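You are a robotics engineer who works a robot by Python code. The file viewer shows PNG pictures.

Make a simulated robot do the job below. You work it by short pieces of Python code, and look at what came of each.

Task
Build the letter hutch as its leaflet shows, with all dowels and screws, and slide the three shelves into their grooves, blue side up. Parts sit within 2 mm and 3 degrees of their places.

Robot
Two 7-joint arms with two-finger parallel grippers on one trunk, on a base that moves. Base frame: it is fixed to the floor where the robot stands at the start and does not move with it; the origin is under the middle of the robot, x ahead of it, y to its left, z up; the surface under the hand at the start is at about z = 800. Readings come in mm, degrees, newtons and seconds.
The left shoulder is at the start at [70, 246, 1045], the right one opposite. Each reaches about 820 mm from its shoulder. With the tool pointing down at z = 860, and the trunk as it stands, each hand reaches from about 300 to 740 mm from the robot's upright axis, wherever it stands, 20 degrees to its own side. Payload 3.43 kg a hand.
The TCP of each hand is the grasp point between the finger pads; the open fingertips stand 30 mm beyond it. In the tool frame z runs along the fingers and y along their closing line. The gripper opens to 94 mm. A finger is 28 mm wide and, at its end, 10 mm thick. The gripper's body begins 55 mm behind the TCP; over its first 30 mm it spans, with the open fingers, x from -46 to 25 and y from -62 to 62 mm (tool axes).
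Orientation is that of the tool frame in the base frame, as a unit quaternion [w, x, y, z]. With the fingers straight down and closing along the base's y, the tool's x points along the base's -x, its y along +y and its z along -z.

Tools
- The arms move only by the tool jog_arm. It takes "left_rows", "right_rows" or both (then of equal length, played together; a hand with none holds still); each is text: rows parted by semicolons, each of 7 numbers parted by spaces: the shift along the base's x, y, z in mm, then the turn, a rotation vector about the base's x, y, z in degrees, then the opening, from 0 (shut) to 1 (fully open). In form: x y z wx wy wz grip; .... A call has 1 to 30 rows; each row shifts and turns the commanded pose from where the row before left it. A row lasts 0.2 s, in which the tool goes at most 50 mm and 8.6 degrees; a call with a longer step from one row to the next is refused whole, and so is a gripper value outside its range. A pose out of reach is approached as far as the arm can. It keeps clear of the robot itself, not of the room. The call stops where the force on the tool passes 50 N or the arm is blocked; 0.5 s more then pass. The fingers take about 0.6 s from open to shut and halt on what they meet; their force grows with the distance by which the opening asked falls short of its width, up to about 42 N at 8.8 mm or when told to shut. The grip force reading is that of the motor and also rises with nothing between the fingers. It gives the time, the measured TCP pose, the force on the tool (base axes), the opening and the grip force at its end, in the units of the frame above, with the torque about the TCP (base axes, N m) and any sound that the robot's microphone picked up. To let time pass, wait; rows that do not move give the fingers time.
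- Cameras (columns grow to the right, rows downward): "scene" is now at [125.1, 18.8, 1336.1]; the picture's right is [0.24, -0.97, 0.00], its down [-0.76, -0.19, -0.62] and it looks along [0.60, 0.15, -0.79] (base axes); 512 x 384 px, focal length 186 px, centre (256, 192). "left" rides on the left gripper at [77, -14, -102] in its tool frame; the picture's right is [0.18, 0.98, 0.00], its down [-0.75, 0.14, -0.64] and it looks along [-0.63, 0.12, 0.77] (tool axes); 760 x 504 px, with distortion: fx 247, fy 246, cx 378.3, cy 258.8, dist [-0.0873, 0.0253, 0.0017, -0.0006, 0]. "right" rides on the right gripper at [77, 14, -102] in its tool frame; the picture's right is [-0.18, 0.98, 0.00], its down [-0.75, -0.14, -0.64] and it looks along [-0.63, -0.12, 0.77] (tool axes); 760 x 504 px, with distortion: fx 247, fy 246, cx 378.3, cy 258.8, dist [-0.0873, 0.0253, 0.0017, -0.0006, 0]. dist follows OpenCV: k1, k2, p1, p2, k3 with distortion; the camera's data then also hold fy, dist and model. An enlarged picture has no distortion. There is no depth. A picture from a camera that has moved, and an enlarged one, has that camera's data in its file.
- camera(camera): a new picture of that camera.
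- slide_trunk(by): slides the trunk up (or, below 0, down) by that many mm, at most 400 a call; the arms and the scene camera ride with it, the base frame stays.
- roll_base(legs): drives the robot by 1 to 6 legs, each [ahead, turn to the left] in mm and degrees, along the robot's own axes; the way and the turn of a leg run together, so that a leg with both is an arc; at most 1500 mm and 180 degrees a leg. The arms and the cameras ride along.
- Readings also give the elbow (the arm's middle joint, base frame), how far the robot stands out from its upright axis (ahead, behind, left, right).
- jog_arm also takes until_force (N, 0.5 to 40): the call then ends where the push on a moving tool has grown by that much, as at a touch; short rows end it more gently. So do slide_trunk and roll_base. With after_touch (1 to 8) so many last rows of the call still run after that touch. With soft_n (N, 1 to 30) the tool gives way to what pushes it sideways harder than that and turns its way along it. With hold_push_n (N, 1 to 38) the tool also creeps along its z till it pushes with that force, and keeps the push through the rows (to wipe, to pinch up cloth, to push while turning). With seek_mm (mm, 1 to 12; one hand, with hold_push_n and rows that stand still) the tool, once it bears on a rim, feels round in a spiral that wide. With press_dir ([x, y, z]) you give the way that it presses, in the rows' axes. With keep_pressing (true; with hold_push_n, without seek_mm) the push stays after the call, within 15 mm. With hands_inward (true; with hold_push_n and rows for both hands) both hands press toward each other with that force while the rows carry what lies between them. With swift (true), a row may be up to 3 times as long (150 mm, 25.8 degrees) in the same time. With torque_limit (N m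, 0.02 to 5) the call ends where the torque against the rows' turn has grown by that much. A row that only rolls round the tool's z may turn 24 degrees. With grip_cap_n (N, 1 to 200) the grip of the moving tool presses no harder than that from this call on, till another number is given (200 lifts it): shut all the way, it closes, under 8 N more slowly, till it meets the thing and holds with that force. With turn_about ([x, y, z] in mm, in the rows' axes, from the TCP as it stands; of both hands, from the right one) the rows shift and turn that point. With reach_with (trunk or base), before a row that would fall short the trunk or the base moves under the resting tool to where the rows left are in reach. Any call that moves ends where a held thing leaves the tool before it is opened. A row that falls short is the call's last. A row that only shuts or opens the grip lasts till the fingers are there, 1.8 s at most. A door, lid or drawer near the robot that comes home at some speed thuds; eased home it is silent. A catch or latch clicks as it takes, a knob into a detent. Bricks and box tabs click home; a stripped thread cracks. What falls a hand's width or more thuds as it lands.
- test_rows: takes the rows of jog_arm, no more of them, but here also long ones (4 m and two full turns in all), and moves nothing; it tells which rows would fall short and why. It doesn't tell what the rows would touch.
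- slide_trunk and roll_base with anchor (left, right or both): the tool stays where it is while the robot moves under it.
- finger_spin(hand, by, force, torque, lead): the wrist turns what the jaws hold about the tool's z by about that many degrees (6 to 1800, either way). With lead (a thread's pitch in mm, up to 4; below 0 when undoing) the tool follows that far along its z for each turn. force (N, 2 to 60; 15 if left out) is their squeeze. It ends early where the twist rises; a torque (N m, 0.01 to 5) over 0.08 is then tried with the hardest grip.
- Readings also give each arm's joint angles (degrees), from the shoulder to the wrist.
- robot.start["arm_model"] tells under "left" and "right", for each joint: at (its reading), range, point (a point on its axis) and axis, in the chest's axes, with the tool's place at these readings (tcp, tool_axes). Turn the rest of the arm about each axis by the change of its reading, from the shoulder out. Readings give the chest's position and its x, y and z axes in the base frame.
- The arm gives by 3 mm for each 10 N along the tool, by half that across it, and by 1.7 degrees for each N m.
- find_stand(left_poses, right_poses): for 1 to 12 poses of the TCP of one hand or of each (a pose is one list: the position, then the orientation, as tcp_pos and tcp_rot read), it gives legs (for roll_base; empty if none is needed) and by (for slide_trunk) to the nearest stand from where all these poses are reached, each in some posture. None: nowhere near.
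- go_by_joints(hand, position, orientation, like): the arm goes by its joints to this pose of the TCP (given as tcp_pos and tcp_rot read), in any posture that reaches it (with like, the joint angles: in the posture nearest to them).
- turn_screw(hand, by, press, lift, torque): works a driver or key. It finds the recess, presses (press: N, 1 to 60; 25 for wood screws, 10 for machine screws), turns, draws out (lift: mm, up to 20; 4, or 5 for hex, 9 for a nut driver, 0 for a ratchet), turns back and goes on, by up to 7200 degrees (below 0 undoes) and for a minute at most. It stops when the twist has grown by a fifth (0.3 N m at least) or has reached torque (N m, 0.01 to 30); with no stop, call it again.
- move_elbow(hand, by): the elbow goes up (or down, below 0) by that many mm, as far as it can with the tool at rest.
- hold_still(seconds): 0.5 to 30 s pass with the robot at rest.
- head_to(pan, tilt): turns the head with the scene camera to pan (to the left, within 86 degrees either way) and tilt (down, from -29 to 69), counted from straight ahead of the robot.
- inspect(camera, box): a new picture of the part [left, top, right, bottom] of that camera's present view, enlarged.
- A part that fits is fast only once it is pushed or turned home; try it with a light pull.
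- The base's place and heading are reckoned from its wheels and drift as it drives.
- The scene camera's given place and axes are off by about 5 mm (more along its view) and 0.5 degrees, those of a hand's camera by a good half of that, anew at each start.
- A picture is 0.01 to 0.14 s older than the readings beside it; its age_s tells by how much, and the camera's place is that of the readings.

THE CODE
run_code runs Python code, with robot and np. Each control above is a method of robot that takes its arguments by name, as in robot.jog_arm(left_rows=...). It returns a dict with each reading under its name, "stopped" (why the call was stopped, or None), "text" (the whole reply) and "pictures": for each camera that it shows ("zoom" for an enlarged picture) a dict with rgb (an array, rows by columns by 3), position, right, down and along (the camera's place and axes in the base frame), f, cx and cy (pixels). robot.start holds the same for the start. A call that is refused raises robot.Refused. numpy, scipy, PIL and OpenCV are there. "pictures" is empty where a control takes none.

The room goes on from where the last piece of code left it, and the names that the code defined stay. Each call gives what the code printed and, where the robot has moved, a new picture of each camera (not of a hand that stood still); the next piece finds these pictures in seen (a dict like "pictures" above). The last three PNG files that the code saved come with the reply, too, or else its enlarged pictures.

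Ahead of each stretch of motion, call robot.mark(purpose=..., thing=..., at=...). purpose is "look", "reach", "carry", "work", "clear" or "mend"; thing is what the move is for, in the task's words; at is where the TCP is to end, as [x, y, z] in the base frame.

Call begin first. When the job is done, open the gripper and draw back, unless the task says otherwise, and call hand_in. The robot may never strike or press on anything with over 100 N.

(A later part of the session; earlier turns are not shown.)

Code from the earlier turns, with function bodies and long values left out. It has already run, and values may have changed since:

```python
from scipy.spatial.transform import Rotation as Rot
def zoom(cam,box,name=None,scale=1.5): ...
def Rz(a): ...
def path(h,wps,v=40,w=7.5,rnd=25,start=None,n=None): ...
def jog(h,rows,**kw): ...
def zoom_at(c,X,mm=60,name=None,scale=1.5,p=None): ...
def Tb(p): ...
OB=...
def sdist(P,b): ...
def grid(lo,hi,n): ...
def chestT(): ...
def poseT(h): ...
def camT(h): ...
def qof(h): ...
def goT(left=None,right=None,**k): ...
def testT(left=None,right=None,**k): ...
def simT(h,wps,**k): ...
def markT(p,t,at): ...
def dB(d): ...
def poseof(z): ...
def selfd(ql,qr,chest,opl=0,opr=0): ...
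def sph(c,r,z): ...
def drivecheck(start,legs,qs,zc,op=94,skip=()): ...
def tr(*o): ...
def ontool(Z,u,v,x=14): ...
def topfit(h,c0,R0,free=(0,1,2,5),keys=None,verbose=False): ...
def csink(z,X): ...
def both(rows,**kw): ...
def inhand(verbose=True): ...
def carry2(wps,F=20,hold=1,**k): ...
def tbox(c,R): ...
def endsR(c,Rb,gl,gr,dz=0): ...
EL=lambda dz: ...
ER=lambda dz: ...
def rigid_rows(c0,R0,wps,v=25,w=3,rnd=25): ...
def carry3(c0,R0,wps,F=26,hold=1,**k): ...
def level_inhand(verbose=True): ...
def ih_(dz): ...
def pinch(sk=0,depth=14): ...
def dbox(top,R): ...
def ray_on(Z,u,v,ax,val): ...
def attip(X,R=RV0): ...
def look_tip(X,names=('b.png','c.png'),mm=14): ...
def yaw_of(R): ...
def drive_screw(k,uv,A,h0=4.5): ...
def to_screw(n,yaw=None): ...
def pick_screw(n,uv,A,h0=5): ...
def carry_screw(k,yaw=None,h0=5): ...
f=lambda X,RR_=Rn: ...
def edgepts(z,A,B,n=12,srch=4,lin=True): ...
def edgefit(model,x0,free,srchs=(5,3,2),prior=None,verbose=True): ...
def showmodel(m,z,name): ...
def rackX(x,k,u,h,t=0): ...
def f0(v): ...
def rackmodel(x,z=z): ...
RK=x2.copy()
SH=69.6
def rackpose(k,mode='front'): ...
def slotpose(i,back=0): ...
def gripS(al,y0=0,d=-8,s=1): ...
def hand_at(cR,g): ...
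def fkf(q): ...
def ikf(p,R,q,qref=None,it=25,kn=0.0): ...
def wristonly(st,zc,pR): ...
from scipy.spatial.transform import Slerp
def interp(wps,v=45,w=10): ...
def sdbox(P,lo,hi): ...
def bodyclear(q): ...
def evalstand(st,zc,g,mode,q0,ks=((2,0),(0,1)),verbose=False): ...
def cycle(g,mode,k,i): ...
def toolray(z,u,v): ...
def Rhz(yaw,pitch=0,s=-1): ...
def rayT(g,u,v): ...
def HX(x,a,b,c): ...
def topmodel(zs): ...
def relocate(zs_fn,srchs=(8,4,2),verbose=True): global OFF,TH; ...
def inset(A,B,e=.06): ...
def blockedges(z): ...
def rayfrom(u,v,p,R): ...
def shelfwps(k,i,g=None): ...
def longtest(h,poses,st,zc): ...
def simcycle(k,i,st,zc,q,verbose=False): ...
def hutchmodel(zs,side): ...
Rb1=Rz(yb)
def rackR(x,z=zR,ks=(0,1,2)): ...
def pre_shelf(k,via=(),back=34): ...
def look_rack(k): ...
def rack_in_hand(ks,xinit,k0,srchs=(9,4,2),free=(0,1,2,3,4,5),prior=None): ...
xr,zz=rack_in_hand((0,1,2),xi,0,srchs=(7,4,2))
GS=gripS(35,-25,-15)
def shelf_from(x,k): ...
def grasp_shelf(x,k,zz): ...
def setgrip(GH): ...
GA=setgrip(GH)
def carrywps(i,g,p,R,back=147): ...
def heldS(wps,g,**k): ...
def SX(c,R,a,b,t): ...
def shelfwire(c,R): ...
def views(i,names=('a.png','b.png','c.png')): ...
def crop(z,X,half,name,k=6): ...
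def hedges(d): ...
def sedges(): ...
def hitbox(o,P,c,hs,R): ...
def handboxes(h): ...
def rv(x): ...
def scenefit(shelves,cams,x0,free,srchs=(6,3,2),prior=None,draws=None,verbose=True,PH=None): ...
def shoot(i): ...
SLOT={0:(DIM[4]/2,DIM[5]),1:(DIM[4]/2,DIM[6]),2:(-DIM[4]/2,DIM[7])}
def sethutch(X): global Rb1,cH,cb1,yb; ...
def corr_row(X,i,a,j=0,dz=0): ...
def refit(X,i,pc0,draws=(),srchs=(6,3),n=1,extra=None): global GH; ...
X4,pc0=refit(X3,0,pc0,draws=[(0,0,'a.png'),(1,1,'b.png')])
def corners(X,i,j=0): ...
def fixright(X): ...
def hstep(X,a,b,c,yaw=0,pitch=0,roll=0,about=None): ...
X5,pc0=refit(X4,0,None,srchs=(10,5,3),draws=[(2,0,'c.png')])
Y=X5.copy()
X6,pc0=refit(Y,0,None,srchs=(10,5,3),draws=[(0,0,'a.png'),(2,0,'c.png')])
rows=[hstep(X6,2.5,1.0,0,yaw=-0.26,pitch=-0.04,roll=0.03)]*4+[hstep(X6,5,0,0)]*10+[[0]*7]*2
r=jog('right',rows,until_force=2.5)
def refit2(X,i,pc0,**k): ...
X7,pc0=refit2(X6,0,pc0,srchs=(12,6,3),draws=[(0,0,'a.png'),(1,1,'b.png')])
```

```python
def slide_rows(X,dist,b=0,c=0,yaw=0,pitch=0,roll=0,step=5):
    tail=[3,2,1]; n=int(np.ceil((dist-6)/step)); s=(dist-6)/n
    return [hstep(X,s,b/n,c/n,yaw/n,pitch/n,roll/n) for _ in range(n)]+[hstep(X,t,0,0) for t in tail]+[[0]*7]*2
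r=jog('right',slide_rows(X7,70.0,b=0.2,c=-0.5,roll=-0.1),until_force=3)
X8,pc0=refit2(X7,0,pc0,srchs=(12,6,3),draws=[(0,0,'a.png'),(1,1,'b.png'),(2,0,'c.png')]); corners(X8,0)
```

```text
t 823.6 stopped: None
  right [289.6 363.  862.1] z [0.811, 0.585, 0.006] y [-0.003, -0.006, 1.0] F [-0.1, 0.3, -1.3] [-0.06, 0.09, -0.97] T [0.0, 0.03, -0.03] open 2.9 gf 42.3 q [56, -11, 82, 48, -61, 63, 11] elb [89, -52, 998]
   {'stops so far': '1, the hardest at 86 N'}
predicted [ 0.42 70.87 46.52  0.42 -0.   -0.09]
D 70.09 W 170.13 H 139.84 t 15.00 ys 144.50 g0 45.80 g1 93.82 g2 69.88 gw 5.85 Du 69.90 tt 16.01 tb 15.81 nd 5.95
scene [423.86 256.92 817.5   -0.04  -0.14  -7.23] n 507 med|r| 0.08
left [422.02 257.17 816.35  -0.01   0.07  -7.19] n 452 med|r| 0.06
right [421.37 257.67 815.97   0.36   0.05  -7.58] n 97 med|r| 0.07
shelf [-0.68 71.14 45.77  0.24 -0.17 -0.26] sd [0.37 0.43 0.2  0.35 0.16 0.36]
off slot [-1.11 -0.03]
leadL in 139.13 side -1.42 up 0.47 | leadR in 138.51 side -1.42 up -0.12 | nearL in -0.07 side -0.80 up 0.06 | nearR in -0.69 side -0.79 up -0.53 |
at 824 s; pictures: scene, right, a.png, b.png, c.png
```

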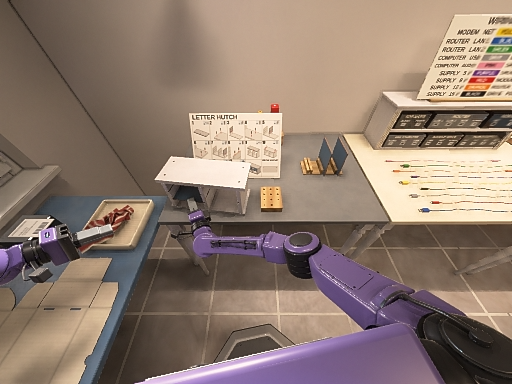

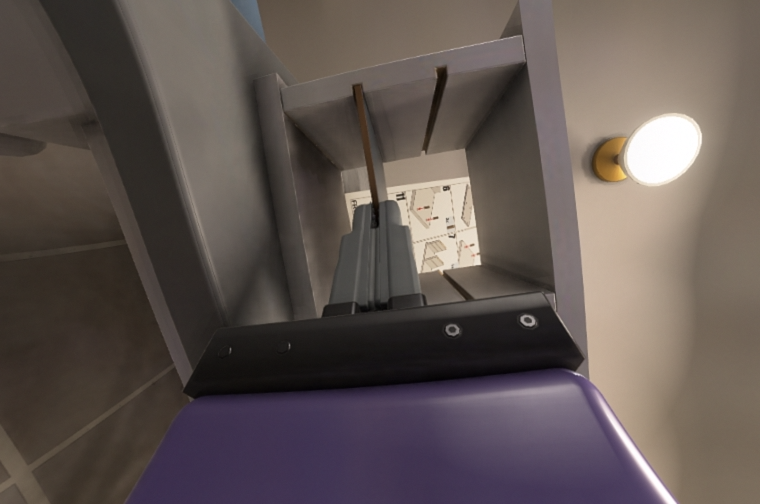

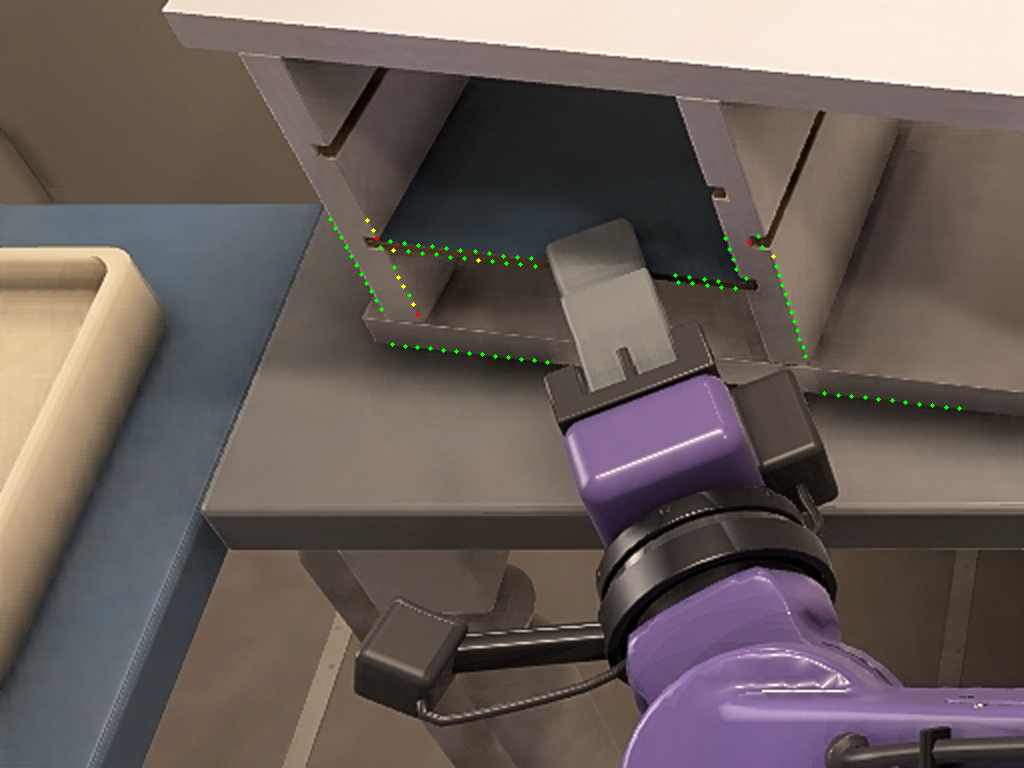

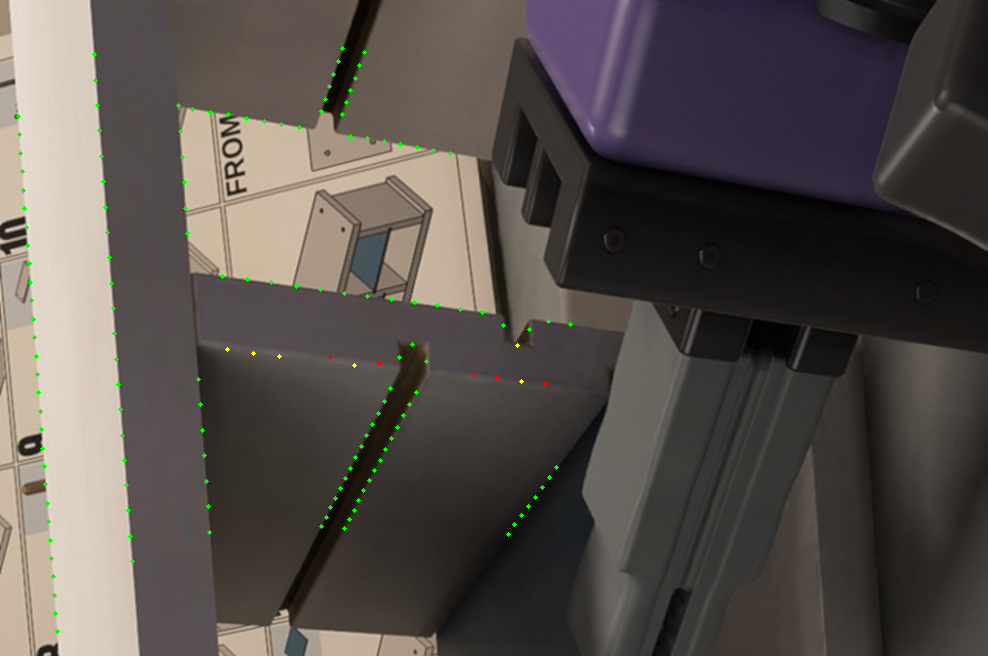

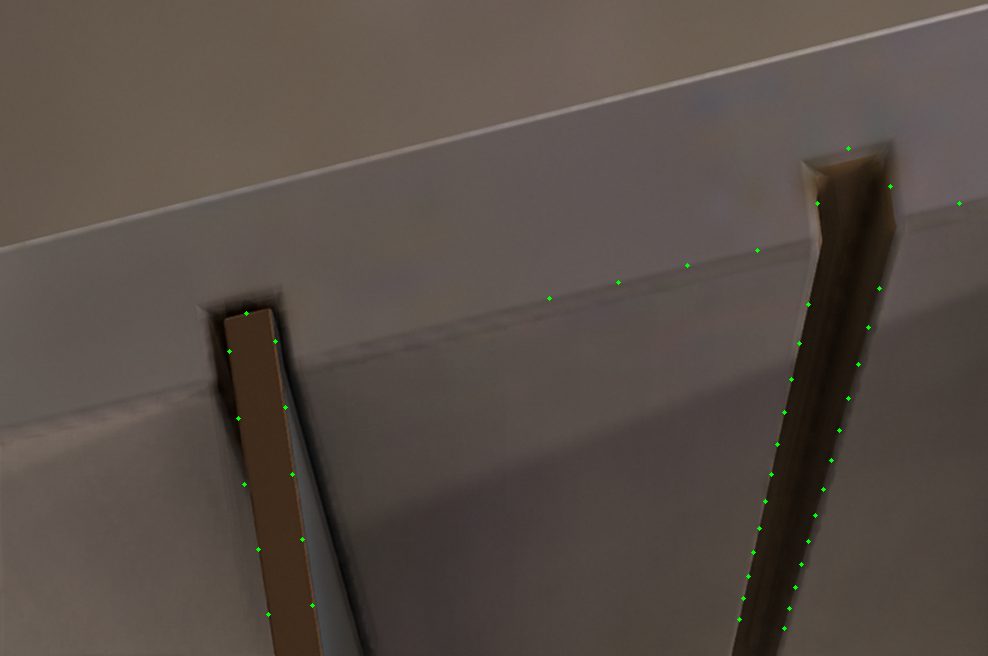

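```python
rr=hstep(X8,0.5,0,-0.3); op=[0,0,0,0,0,0,0.16]
r=jog('right',[rr,[0]*7,op,op])
markT('clear','shelf',poseT('right')[0]-Rb1[:,0]*45)
cb1=X7[25:28].copy()+[0.8,-0.6,0.6]; yb=-7.1; Rb1=Rz(yb); cH=cb1+[0,0,156]; OB['hutch']=(cb1+[0,0,70],np.array([70,170,86.]),Rb1)
RK[:6]=xr[:6]; RK[3:5]=0
def back_to_rack(k,back=34):
    p,R=poseT('right'); pk=hand_at(rackpose(k),GS); sl=Slerp([0,1],Rot.from_matrix([R,pk[1]])); hx=lambda a,b,z:np.r_[(cb1+Rb1@[a,b,0])[:2],z]
    b=(Rb1.T@(p-cb1))[1]
    return [(p-Rb1[:,0]*30-Rb1[:,1]*12,R,0.16),(hx(-150,b-90,max(p[2],885)),R,0.2),(hx(-150,-260,915),sl(.2).as_matrix(),0.3),(np.array([385,pk[0][1]+75,935]),sl(.7).as_matrix(),0.3),
            (pk[0]-pk[1][:,2]*(back+28)+[0,0,2],pk[1],0.3),(pk[0]-pk[1][:,2]*back,pk[1],0.3)]
wps=back_to_rack(1); simT('right',wps,op=20,skip=('rack',),v=38,w=7); print(testT(right=wps,v=38,w=7))
z=zoom_at('right',Tb(cb1+Rb1@[-70,137,46]),30,'a.png',1.2)
```

```text
t 824.7 stopped: None
  right [290.1 362.7 861.6] z [0.811, 0.585, 0.0] y [-0.002, 0.003, 1.0] F [-0.1, 0.1, -1.0] [-0.38, -0.04, 0.08] T [-0.03, 0.01, -0.02] open 14.7 gf 0.1 q [56, -11, 82, 49, -60, 63, 11] elb [90, -50, 998]
   {'stops so far': '1, the hardest at 86 N'}
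0 [332. 309. 861.] [ 55 -10  81  51 -60  65   9] e0.0 sw106 [(11, 'fing', 'hutch'), (13, 'body', 'table'), (35, 'fing', 'table')]
3 [271. 234. 883.] [ 55  10  80  87 -64  81  -7] e0.0 sw107 [(62, 'fing', 'hutch'), (62, 'fing', 'table'), (76, 'body', 'table')]
6 [254. 128. 899.] [ 59  32  77 112 -62  84 -17] e0.0 sw102 [(65, 'fing', 'hutch'), (85, 'fing', 'table'), (101, 'body', 'table')]
9 [245.  21. 914.] [ 63  54  73 129 -58  77 -21] e0.0 sw95 [(101, 'fing', 'hutch'), (104, 'fing', 'table'), (113, 'fing', 'block')]
12 [298. -71. 923.] [ 74  72  71 130 -37  55 -33] e0.0 sw84 [(86, 'fing', 'block'), (93, 'fing', 'table'), (104, 'body', 'table')]
15 [ 358. -162.  931.] [ 85  81  69 123  -9  39 -61] e0.0 sw80 [(101, 'body', 'table'), (102, 'fing', 'table'), (123, 'cam', 'table')]
18 [ 432. -235.  936.] [ 95  76  65 106  17  35 -96] e0.0 sw78 [(99, 'cam', 'table'), (112, 'fing', 'table'), (126, 'body', 'table')]
21 [ 517. -280.  927.] [  97   62   59   82   31   31 -116] e0.0 sw70 [(93, 'cam', 'table'), (109, 'fing', 'table'), (136, 'body', 'table')]
22 [ 526. -280.  919.] [  96   60   60   79   32   30 -115] e0.0 sw69 [(86, 'cam', 'table'), (101, 'fing', 'table'), (129, 'body', 'table')]
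worst ((11, 'fing', 'hutch'), 0)
every row is in reach
at 825 s; pictures: scene, right, a.png
```

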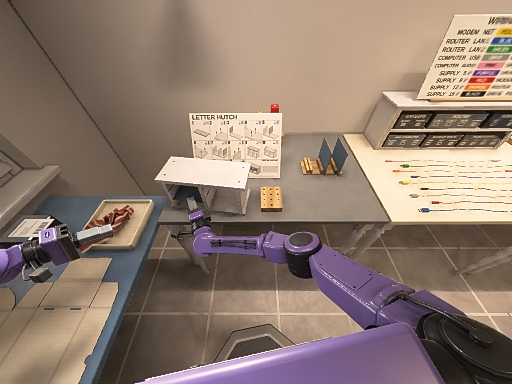

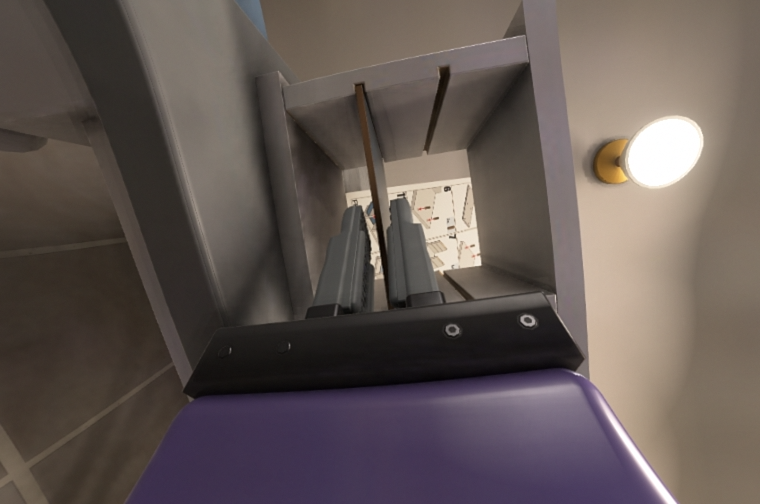

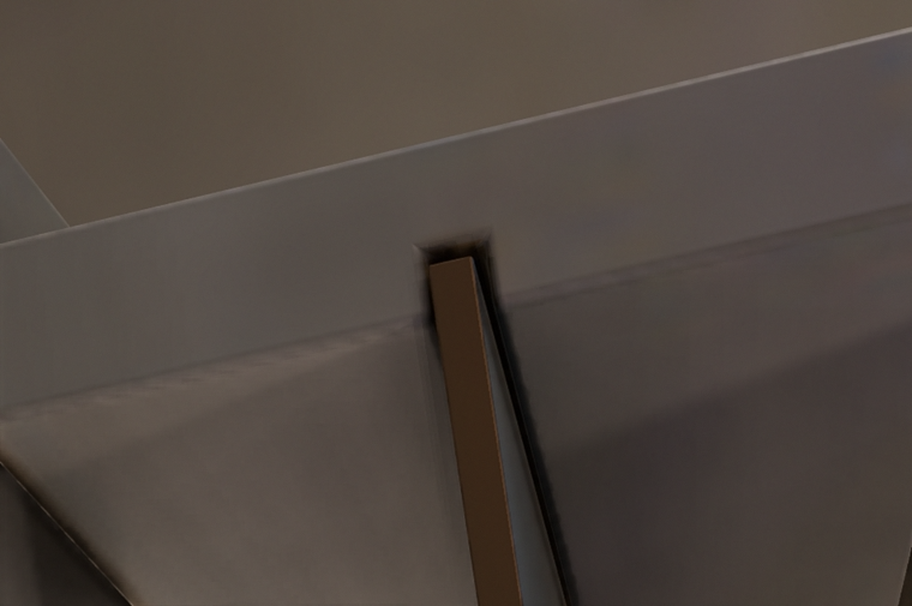

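```python
wps=back_to_rack(1); p,R=poseT('right'); wps[0]=(p-Rb1[:,0]*40-Rb1[:,1]*14,R,0.16)
markT('reach','shelf',hand_at(rackpose(1),GS)[0])
r=goT(right=wps,v=38,w=7,rnd=22,hold=1)
xi=xr.copy(); xi[3:5]=0
xr1,zz=rack_in_hand((1,2),xi,1,srchs=(9,4,2),prior=np.array([5,5,5,.4,.4,.6,1,1,1,1]))
z=zoom_at('left',Tb(cb1+Rb1@[-60,30,60]),100,'b.png',1.2)
```

```text
t 829.9 stopped: None
  right [ 554.3 -198.5  921.4] z [0.809, 0.129, -0.573] y [-0.154, 0.988, 0.006] F [0.3, -0.4, -0.3]  T [0.0, -0.03, 0.0] open 27.8 gf 0.0 q [95, 61, 62, 79, 33, 30, -117] elb [136, -379, 1158]
   {'stops so far': '1, the hardest at 86 N'}
x [568.83, -207.01, 805.34, 0.07, -0.08, 0.64, 139.2, 139.2, 4.0, 70.0] 
sd [0.08, 0.02, 0.06, 0.01, 0.07, 0.01, 0.0, 0.0, 0.0, 0.0] 
res px [0.13, -0.04, 0.02, -0.16, 0.17, -0.03, -0.32, -0.07, -0.01, 0.5, -0.36, 0.53, -0.43, -0.01, -0.31, 0.12]
at 830 s; pictures: scene, right, a.png, b.png
```

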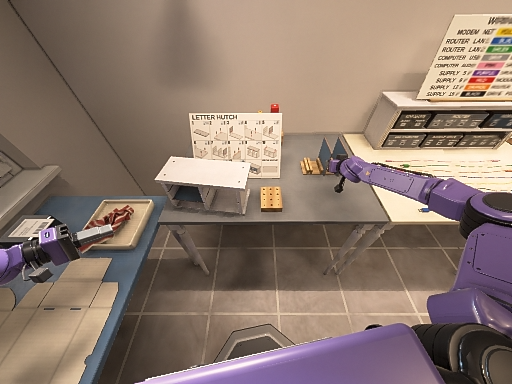

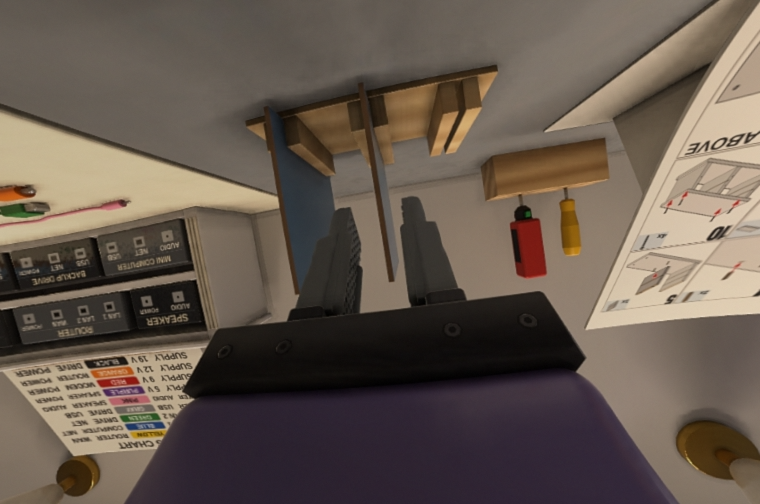

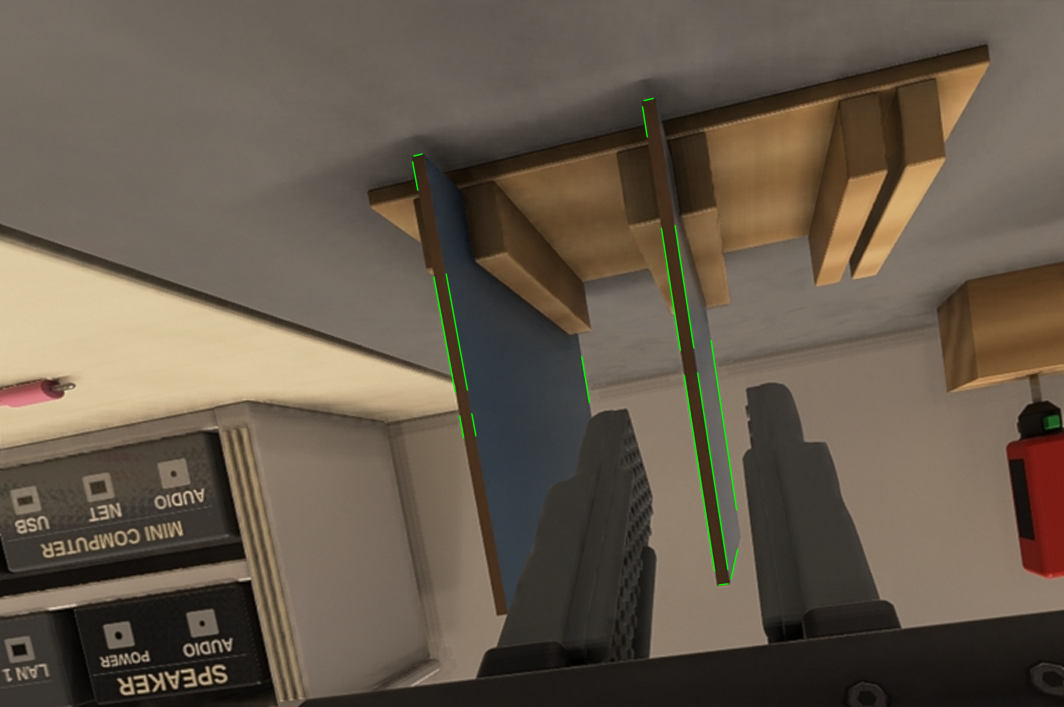

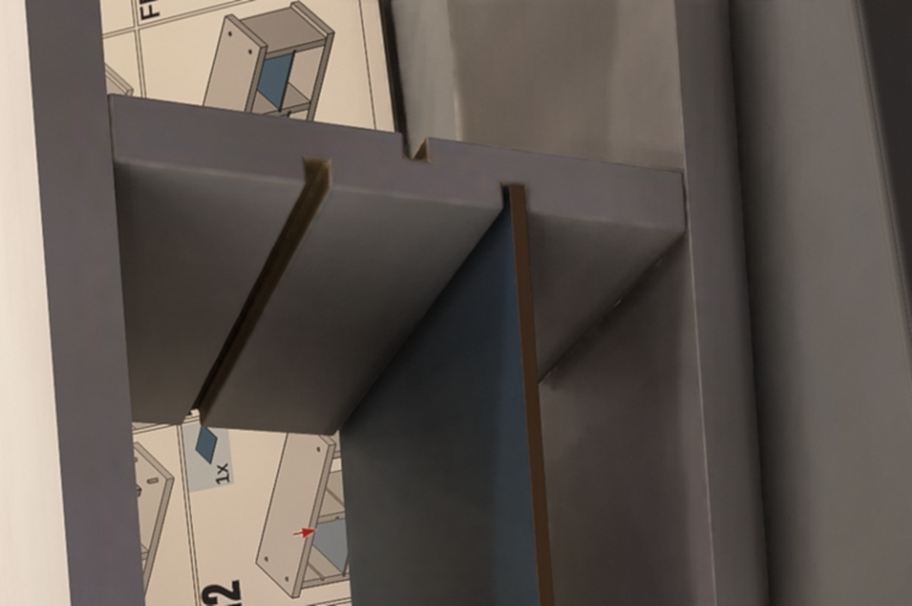

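```python
pk=grasp_shelf(xr1,1,zz)
pc,Rc=camT('right'); e=pk[1].T@(pc-pk[0])
if abs(e[1])<2.5 and (GS[1]@e)[0]<1.2:
    d=dB(-pk[1][:,1]*e[1]) if abs(e[1])>0.5 else np.zeros(3)
    r=jog('right',[[*d,0,0,0,0.1],[0]*7,[0]*7,[0]*7])
    pc,Rc=camT('right'); cS,RS=shelf_from(xr1,1); GH=(Rc.T@(cS-pc),Rc.T@RS); GA=setgrip(GH); print(GH[0],GA[0])
z=zoom('right',[300,160,460,330],'a.png',1.2)
```

```text
t 831.5 stopped: None
  right [ 581.2 -193.8  900.2] z [0.809, 0.126, -0.574] y [-0.156, 0.988, -0.003] F [0.5, 0.0, 0.8]  T [0.01, 0.01, -0.02] open 18.7 gf 0.1 q [91, 54, 61, 68, 37, 24, -116] elb [151, -348, 1146]
   {'stops so far': '1, the hardest at 86 N'}
err in tool [ 1.76  0.66 -0.  ] [ 0.12 -0.02 -0.29]
t 832.7 stopped: None
  right [ 583.  -194.2  899.1] z [0.809, 0.126, -0.574] y [-0.156, 0.988, -0.003] F [0.0, -0.4, 0.2] [0.19, 0.15, 0.31] T [-0.04, 0.03, 0.02] open 2.7 gf 42.1 q [91, 54, 61, 68, 37, 24, -117] elb [153, -347, 1147]
   {'stops so far': '1, the hardest at 86 N'}
[-29.03   0.52  84.37] [-85.68 -24.9    0.  ]
at 833 s; pictures: scene, right, a.png
```

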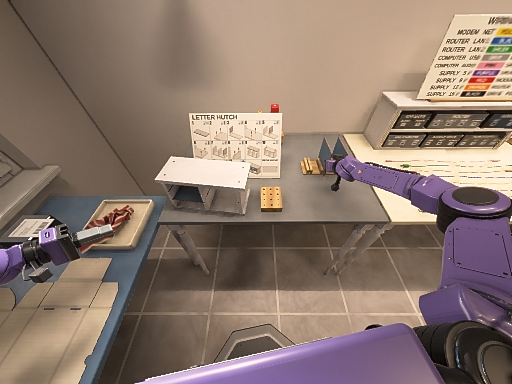

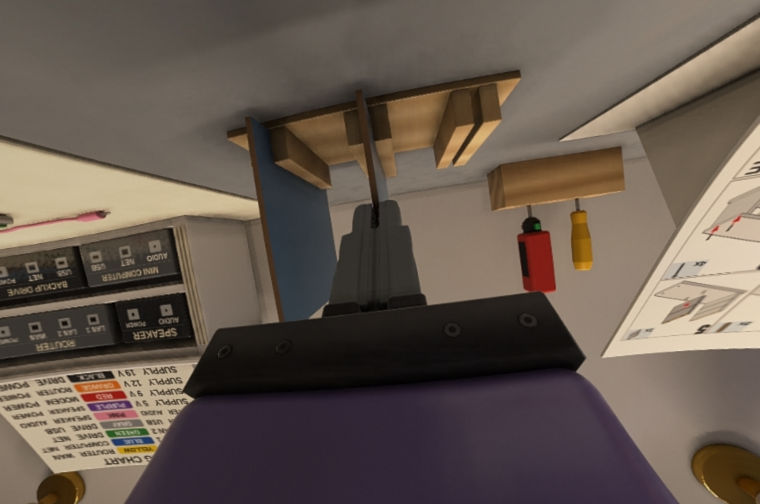

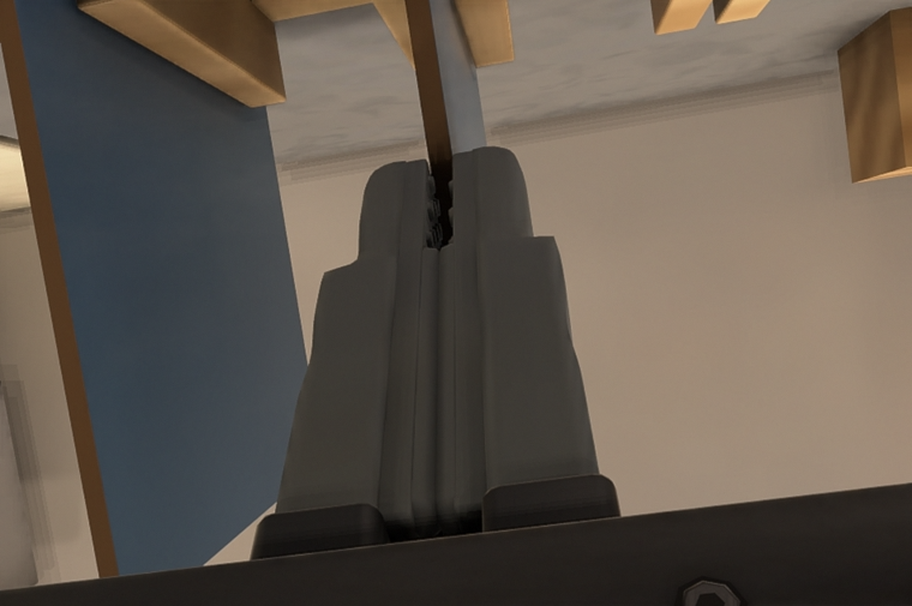

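```python
def carry_shelf(i,g,yaw=1.5,back=149,side=-0.3):
    p,R=poseT('right'); up=(p+[-10,0,36],R)
    w=carrywps(i,g,up[0],R,back=back); c=cb1+Rb1@np.array([-back,SLOT[i][0]+side,SLOT[i][1]])
    w[-1]=hand_at((c,Rz(yaw)@Rb1),g); w=[(p+[-3,0,16],R),up]+w
    hs=heldS(w,g,v=32,w=6.5,rnd=20); print(hs)
    assert min(hs[2:-4])[0]>12
    markT('carry','shelf',w[-1][0]); return w
w=carry_shelf(1,GA); qq,_=simT('right',w,op=4,skip=('rack',),v=32,w=6.5,rnd=20,every=5); print(selfd(qof('left'),qq,chestT()))
st,o=path('right',w,start=(*poseT('right'),0),v=32,w=6.5,rnd=20); sp=grid((-SH,-SH,-2),(SH,SH,2),(8,8,2)); c2,R2=shelf_from(xr1,2)
print([(round(float(sdist(p+((sp-GA[0])@GA[1])@R.T,(c2,np.array([SH,SH,2]),R2)).min())),round((p+((sp-GA[0])@GA[1])@R.T)[:,2].min()),round(p[0])) for p,R,_ in o[:12]])
r=goT(right=w,v=32,w=6.5,rnd=20,hold=1)
def firstfit(i,Xp,draws):
    C=shoot(i); pc,Rc=poseof(C[2][0]); cS=pc+Rc@GH[0]; RS=Rc@GH[1]
    y=np.r_[Rb1.T@(cS-cb1),np.degrees(Rot.from_matrix(Rb1.T@RS).as_rotvec())]; print('predicted',y.round(2))
    Y=np.r_[Xp[:25],cb1,0,0,yb,y]; pr=np.r_[[1]*13,[2,2,2,.3,.3,.3]*2,[4,4,4,.7,.7,.7],[3,3,3,1,1,1]]
    Y=scenefit(1,C,Y,range(13,37),srchs=(12,6,3),prior=pr,draws=draws); corners(Y,i); return Y,(pc,Rc)
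Y1,pc0=firstfit(1,X8,[(0,0,'a.png'),(1,1,'b.png'),(2,0,'c.png')])
```

```text
[(13, 'table'), (35, 'table'), (41, 'table'), (44, 'table'), (48, 'table'), (50, 'table'), (52, 'table'), (55, 'table'), (58, 'table'), (63, 'table'), (55, 'block'), (49, 'block'), (52, 'block'), (56, 'block'), (59, 'block'), (63, 'block'), (50, 'hutch'), (27, 'hutch'), (24, 'hutch'), (36, 'hutch'), (35, 'hutch'), (34, 'hutch'), (33, 'hutch'), (32, 'hutch'), (32, 'hutch'), (31, 'hutch'), (30, 'hutch'), (25, 'hutch'), (13, 'hutch'), (8, 'hutch')]
0 [ 552. -280.  910.] [  93   54   60   70   38   25 -118] e0.0 sw67 [(76, 'cam', 'table'), (92, 'fing', 'table'), (119, 'body', 'table')]
5 [ 420. -257.  939.] [ 92  82  68 107  20  25 -90] e0.0 sw79 [(102, 'cam', 'table'), (115, 'fing', 'table'), (119, 'body', 'table')]
10 [ 301. -167.  923.] [ 79  90  65 129 -48  35 -12] e0.0 sw77 [(99, 'fing', 'table'), (100, 'body', 'table'), (139, 'fing', 'block')]
15 [196. -56. 912.] [ 64  71  60 138 -78  76  -4] e0.0 sw86 [(137, 'fing', 'table'), (158, 'fing', 'block'), (160, 'body', 'table')]
20 [137.  80. 908.] [ 49  38  70 128 -87 102 -22] e0.0 sw117 [(181, 'fing', 'table'), (182, 'fing', 'hutch'), (213, 'body', 'table')]
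25 [161. 236. 909.] [ 49   9  79 102 -75  99 -24] e0.0 sw119 [(162, 'fing', 'table'), (171, 'fing', 'hutch'), (189, 'body', 'table')]
29 [195. 330. 910.] [ 51  -8  82  78 -66  86 -16] e0.0 sw117 [(135, 'fing', 'table'), (149, 'fing', 'hutch'), (156, 'body', 'table')]
worst ((76, 'cam', 'table'), 0)
[(133, 'fing', 'cam'), (145, 'cam', 'cam'), (156, 'body', 'cam'), (156, 'fing', 'body')]
[(65, 815, 552), (67, 837, 539), (69, 843, 511), (70, 846, 479), (71, 850, 448), (76, 852, 420), (87, 854, 396), (104, 857, 372), (126, 860, 348), (150, 865, 324), (176, 870, 301), (203, 876, 277)]
t 840.0 stopped: None
  right [142.3 360.8 910.2] z [0.794, 0.608, 0.003] y [-0.001, -0.003, 1.0] F [0.5, 0.3, -0.8]  T [-0.05, 0.09, 0.01] open 2.7 gf 41.9 q [52, -7, 82, 78, -65, 87, -16] elb [83, -70, 979]
   {'stops so far': '1, the hardest at 86 N'}
predicted [-146.15   74.18   93.77    0.4     0.18    1.29]
D 70.09 W 170.13 H 139.84 t 15.00 ys 144.50 g0 45.80 g1 93.82 g2 69.88 gw 5.85 Du 69.90 tt 16.01 tb 15.81 nd 5.95
scene [424.03 256.84 817.4   -0.05  -0.17  -7.25] n 579 med|r| 0.05
left [423.38 257.21 816.41   0.02   0.12  -7.19] n 511 med|r| 0.05
right [422.49 256.78 815.34  -0.05   0.24  -7.18] n 220 med|r| 0.05
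shelf [-147.7    72.82   93.52    0.21    0.03    1.52] sd [0.17 0.12 0.12 0.06 0.06 0.09]
leadL in -10.06 side 2.39 up -0.07 | leadR in -6.38 side 2.43 up -0.59 | nearL in -149.22 side -1.30 up -0.02 | nearR in -145.54 side -1.25 up -0.53 |
at 840 s; pictures: scene, right, a.png, b.png, c.png
```

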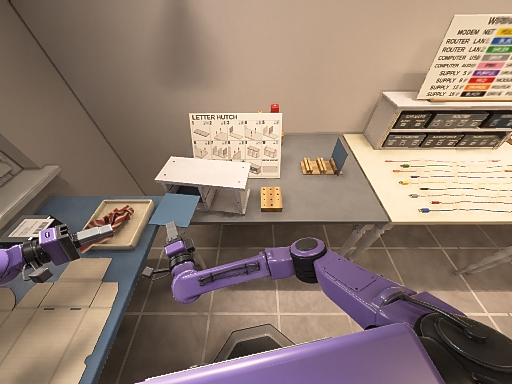

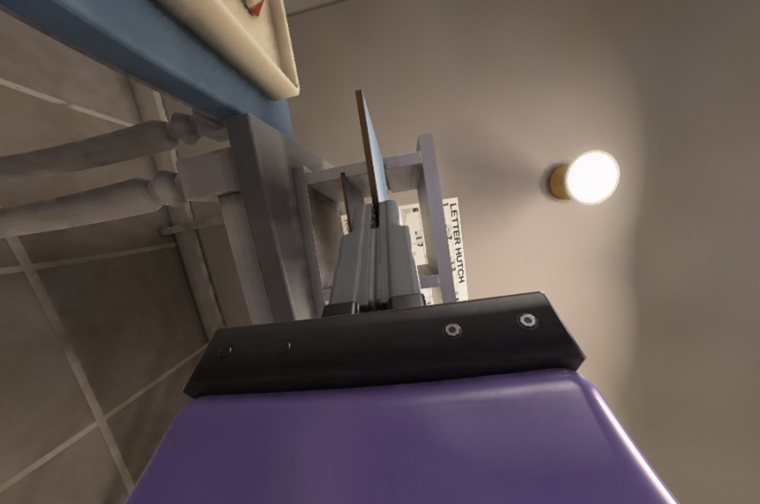

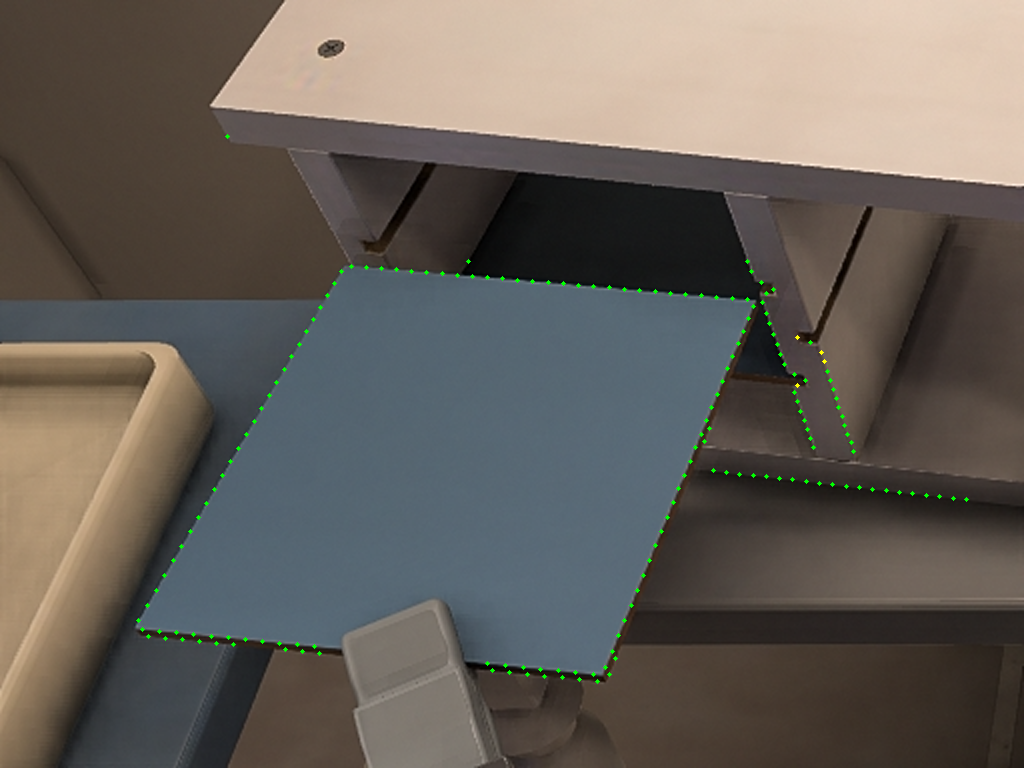

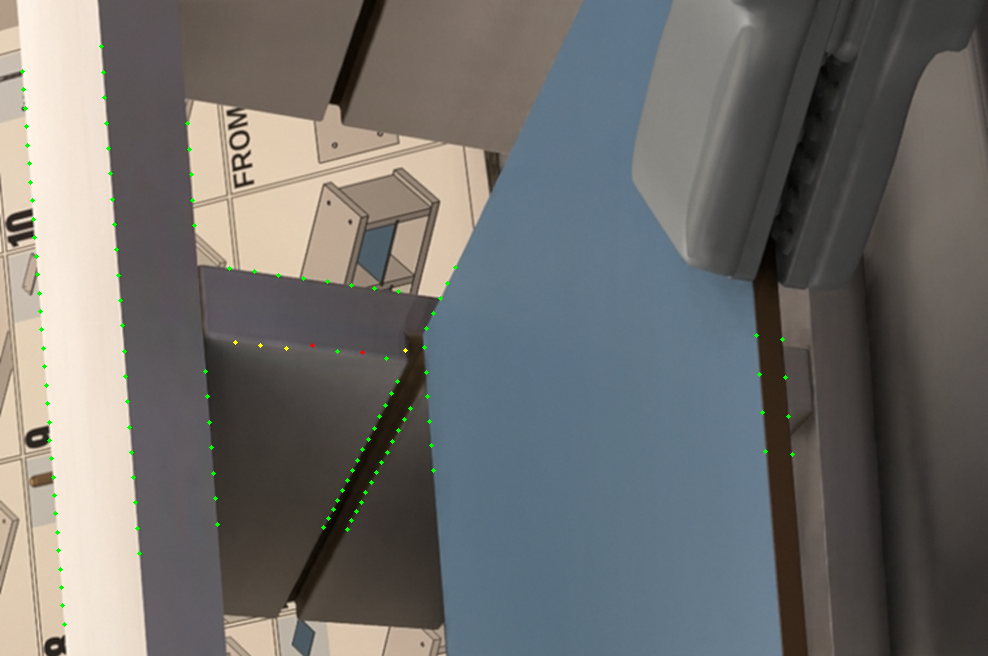

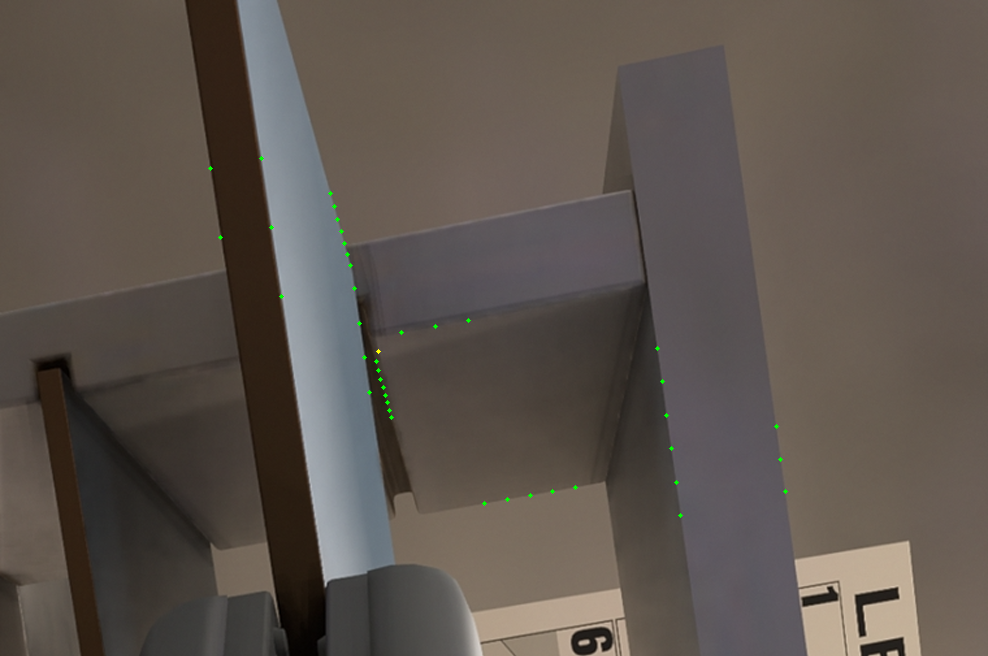

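```python
markT('work','shelf',hand_at(slotpose(1,0),GA)[0])
rows=[hstep(Y1,2.5,-0.8,0.45,roll=-0.1),hstep(Y1,2.2,-0.6,0),hstep(Y1,1.3,0,0),hstep(Y1,1.1,0,0),hstep(Y1,1.1,0,0),[0]*7,[0]*7]
r=jog('right',rows,until_force=2)
Y2,pc0=refit2(Y1,1,pc0,srchs=(12,6,3),draws=[(0,0,'a.png'),(1,1,'b.png')]); corners(Y2,1)
```

```text
t 841.6 stopped: None
  right [150.3 359.3 909.5] z [0.794, 0.608, 0.003] y [-0.001, -0.003, 1.0] F [-0.2, 0.7, 0.0] [0.24, -0.03, -0.78] T [-0.05, 0.08, 0.02] open 2.7 gf 42.1 q [52, -7, 82, 78, -65, 86, -15] elb [88, -74, 983]
   {'stops so far': '1, the hardest at 86 N'}
predicted [-140.55   71.13   93.97    0.26   -0.15    1.44]
D 70.09 W 170.13 H 139.84 t 15.00 ys 144.50 g0 45.80 g1 93.82 g2 69.88 gw 5.85 Du 69.90 tt 16.01 tb 15.81 nd 5.95
scene [423.93 256.9  817.37  -0.05  -0.16  -7.25] n 565 med|r| 0.05
left [423.37 257.19 816.44   0.01   0.11  -7.19] n 500 med|r| 0.05
right [422.06 256.55 816.19   0.02   0.11  -7.26] n 225 med|r| 0.04
shelf [-140.19   71.37   93.37    0.18   -0.01    1.55] sd [0.17 0.12 0.11 0.06 0.06 0.09]
off slot [-0.88 -0.44]
leadL in -2.60 side 0.98 up -0.22 | leadR in 1.17 side 1.03 up -0.65 | nearL in -141.75 side -2.79 up -0.24 | nearR in -137.98 side -2.74 up -0.67 |
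at 842 s; pictures: scene, right, a.png, b.png
```

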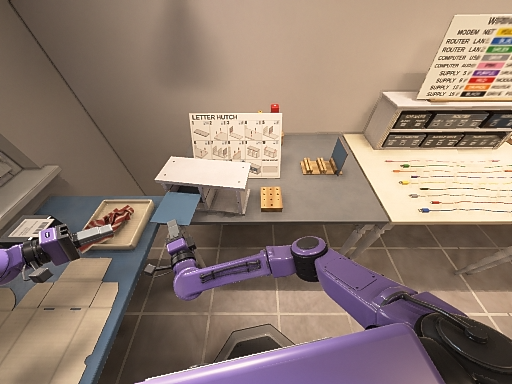

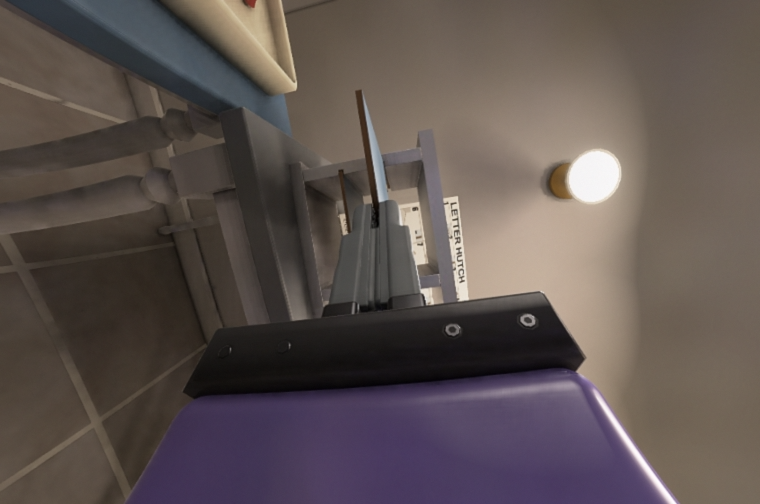

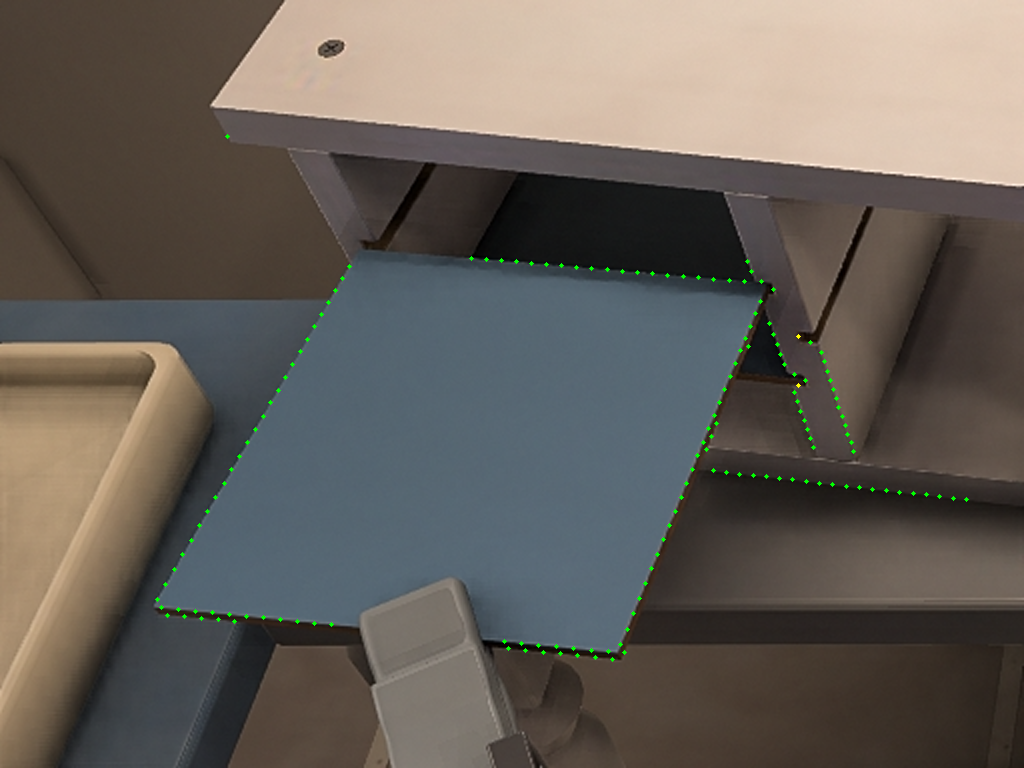

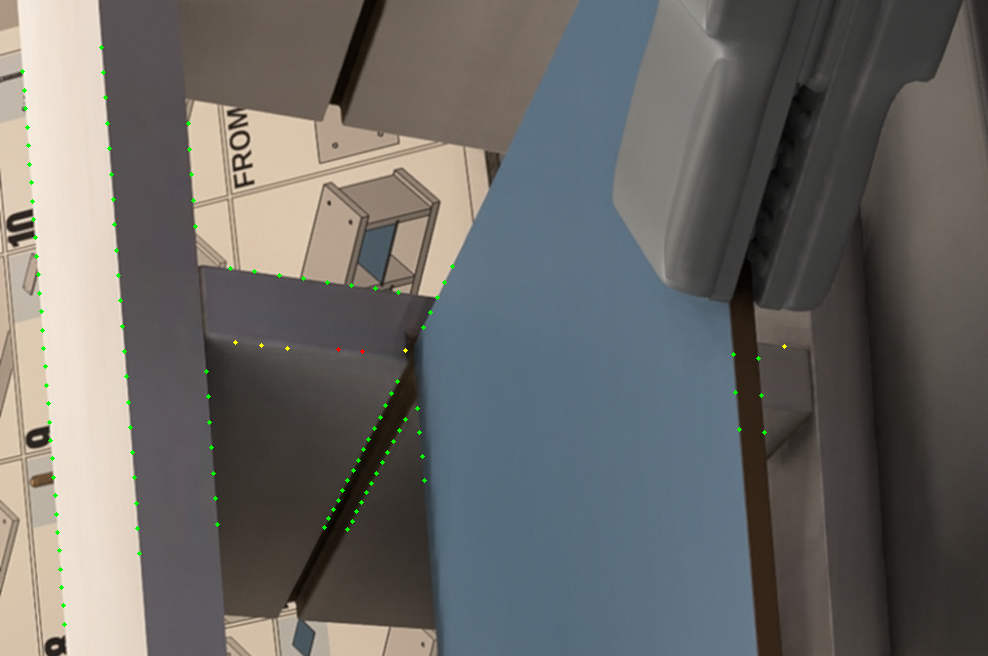

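```python
rows=[hstep(Y2,0.7,-1.0,0.2),hstep(Y2,0.6,-1.0,0.1),hstep(Y2,0.6,-0.1,0)]+[hstep(Y2,1.0,-0.05,0)]*3+[hstep(Y2,2,0,0)]*2+[[0]*7]*2
r=jog('right',rows,until_force=2)
Y3,pc0=refit2(Y2,1,pc0,srchs=(12,6,3),draws=[(0,0,'a.png')]); corners(Y3,1)
```

```text
t 843.8 stopped: stopped in row 8 (right hand): the force on the tool changed by as much as was asked; the commanded pose now lies on the row's line, as far along as the tool got
  right [153.9 356.2 910.3] z [0.791, 0.612, 0.001] y [0.001, -0.002, 1.0] F [-0.1, 0.4, -0.4]  T [-0.04, 0.09, 0.17] open 2.7 gf 41.9 q [53, -6, 82, 79, -64, 86, -15] elb [92, -78, 984]
   {'stops so far': '1, the hardest at 86 N'}
predicted [-135.83   70.04   93.51    0.07    0.13    1.92]
D 70.09 W 170.13 H 139.84 t 15.00 ys 144.50 g0 45.80 g1 93.82 g2 69.88 gw 5.85 Du 69.90 tt 16.01 tb 15.81 nd 5.95
scene [423.9  256.76 817.42  -0.05  -0.16  -7.26] n 555 med|r| 0.05
left [423.39 257.12 816.38   0.02   0.11  -7.19] n 501 med|r| 0.05
right [422.37 257.28 815.72  -0.05   0.2   -7.11] n 218 med|r| 0.05
shelf [-135.99   69.54   93.84    0.15    0.08    1.81] sd [0.18 0.12 0.11 0.06 0.06 0.09]
off slot [-2.71  0.02]
leadL in 1.27 side -0.54 up 0.11 | leadR in 5.68 side -0.47 up -0.26 | nearL in -137.86 side -4.95 up 0.30 | nearR in -133.45 side -4.88 up -0.07 |
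at 844 s; pictures: scene, right, a.png
```

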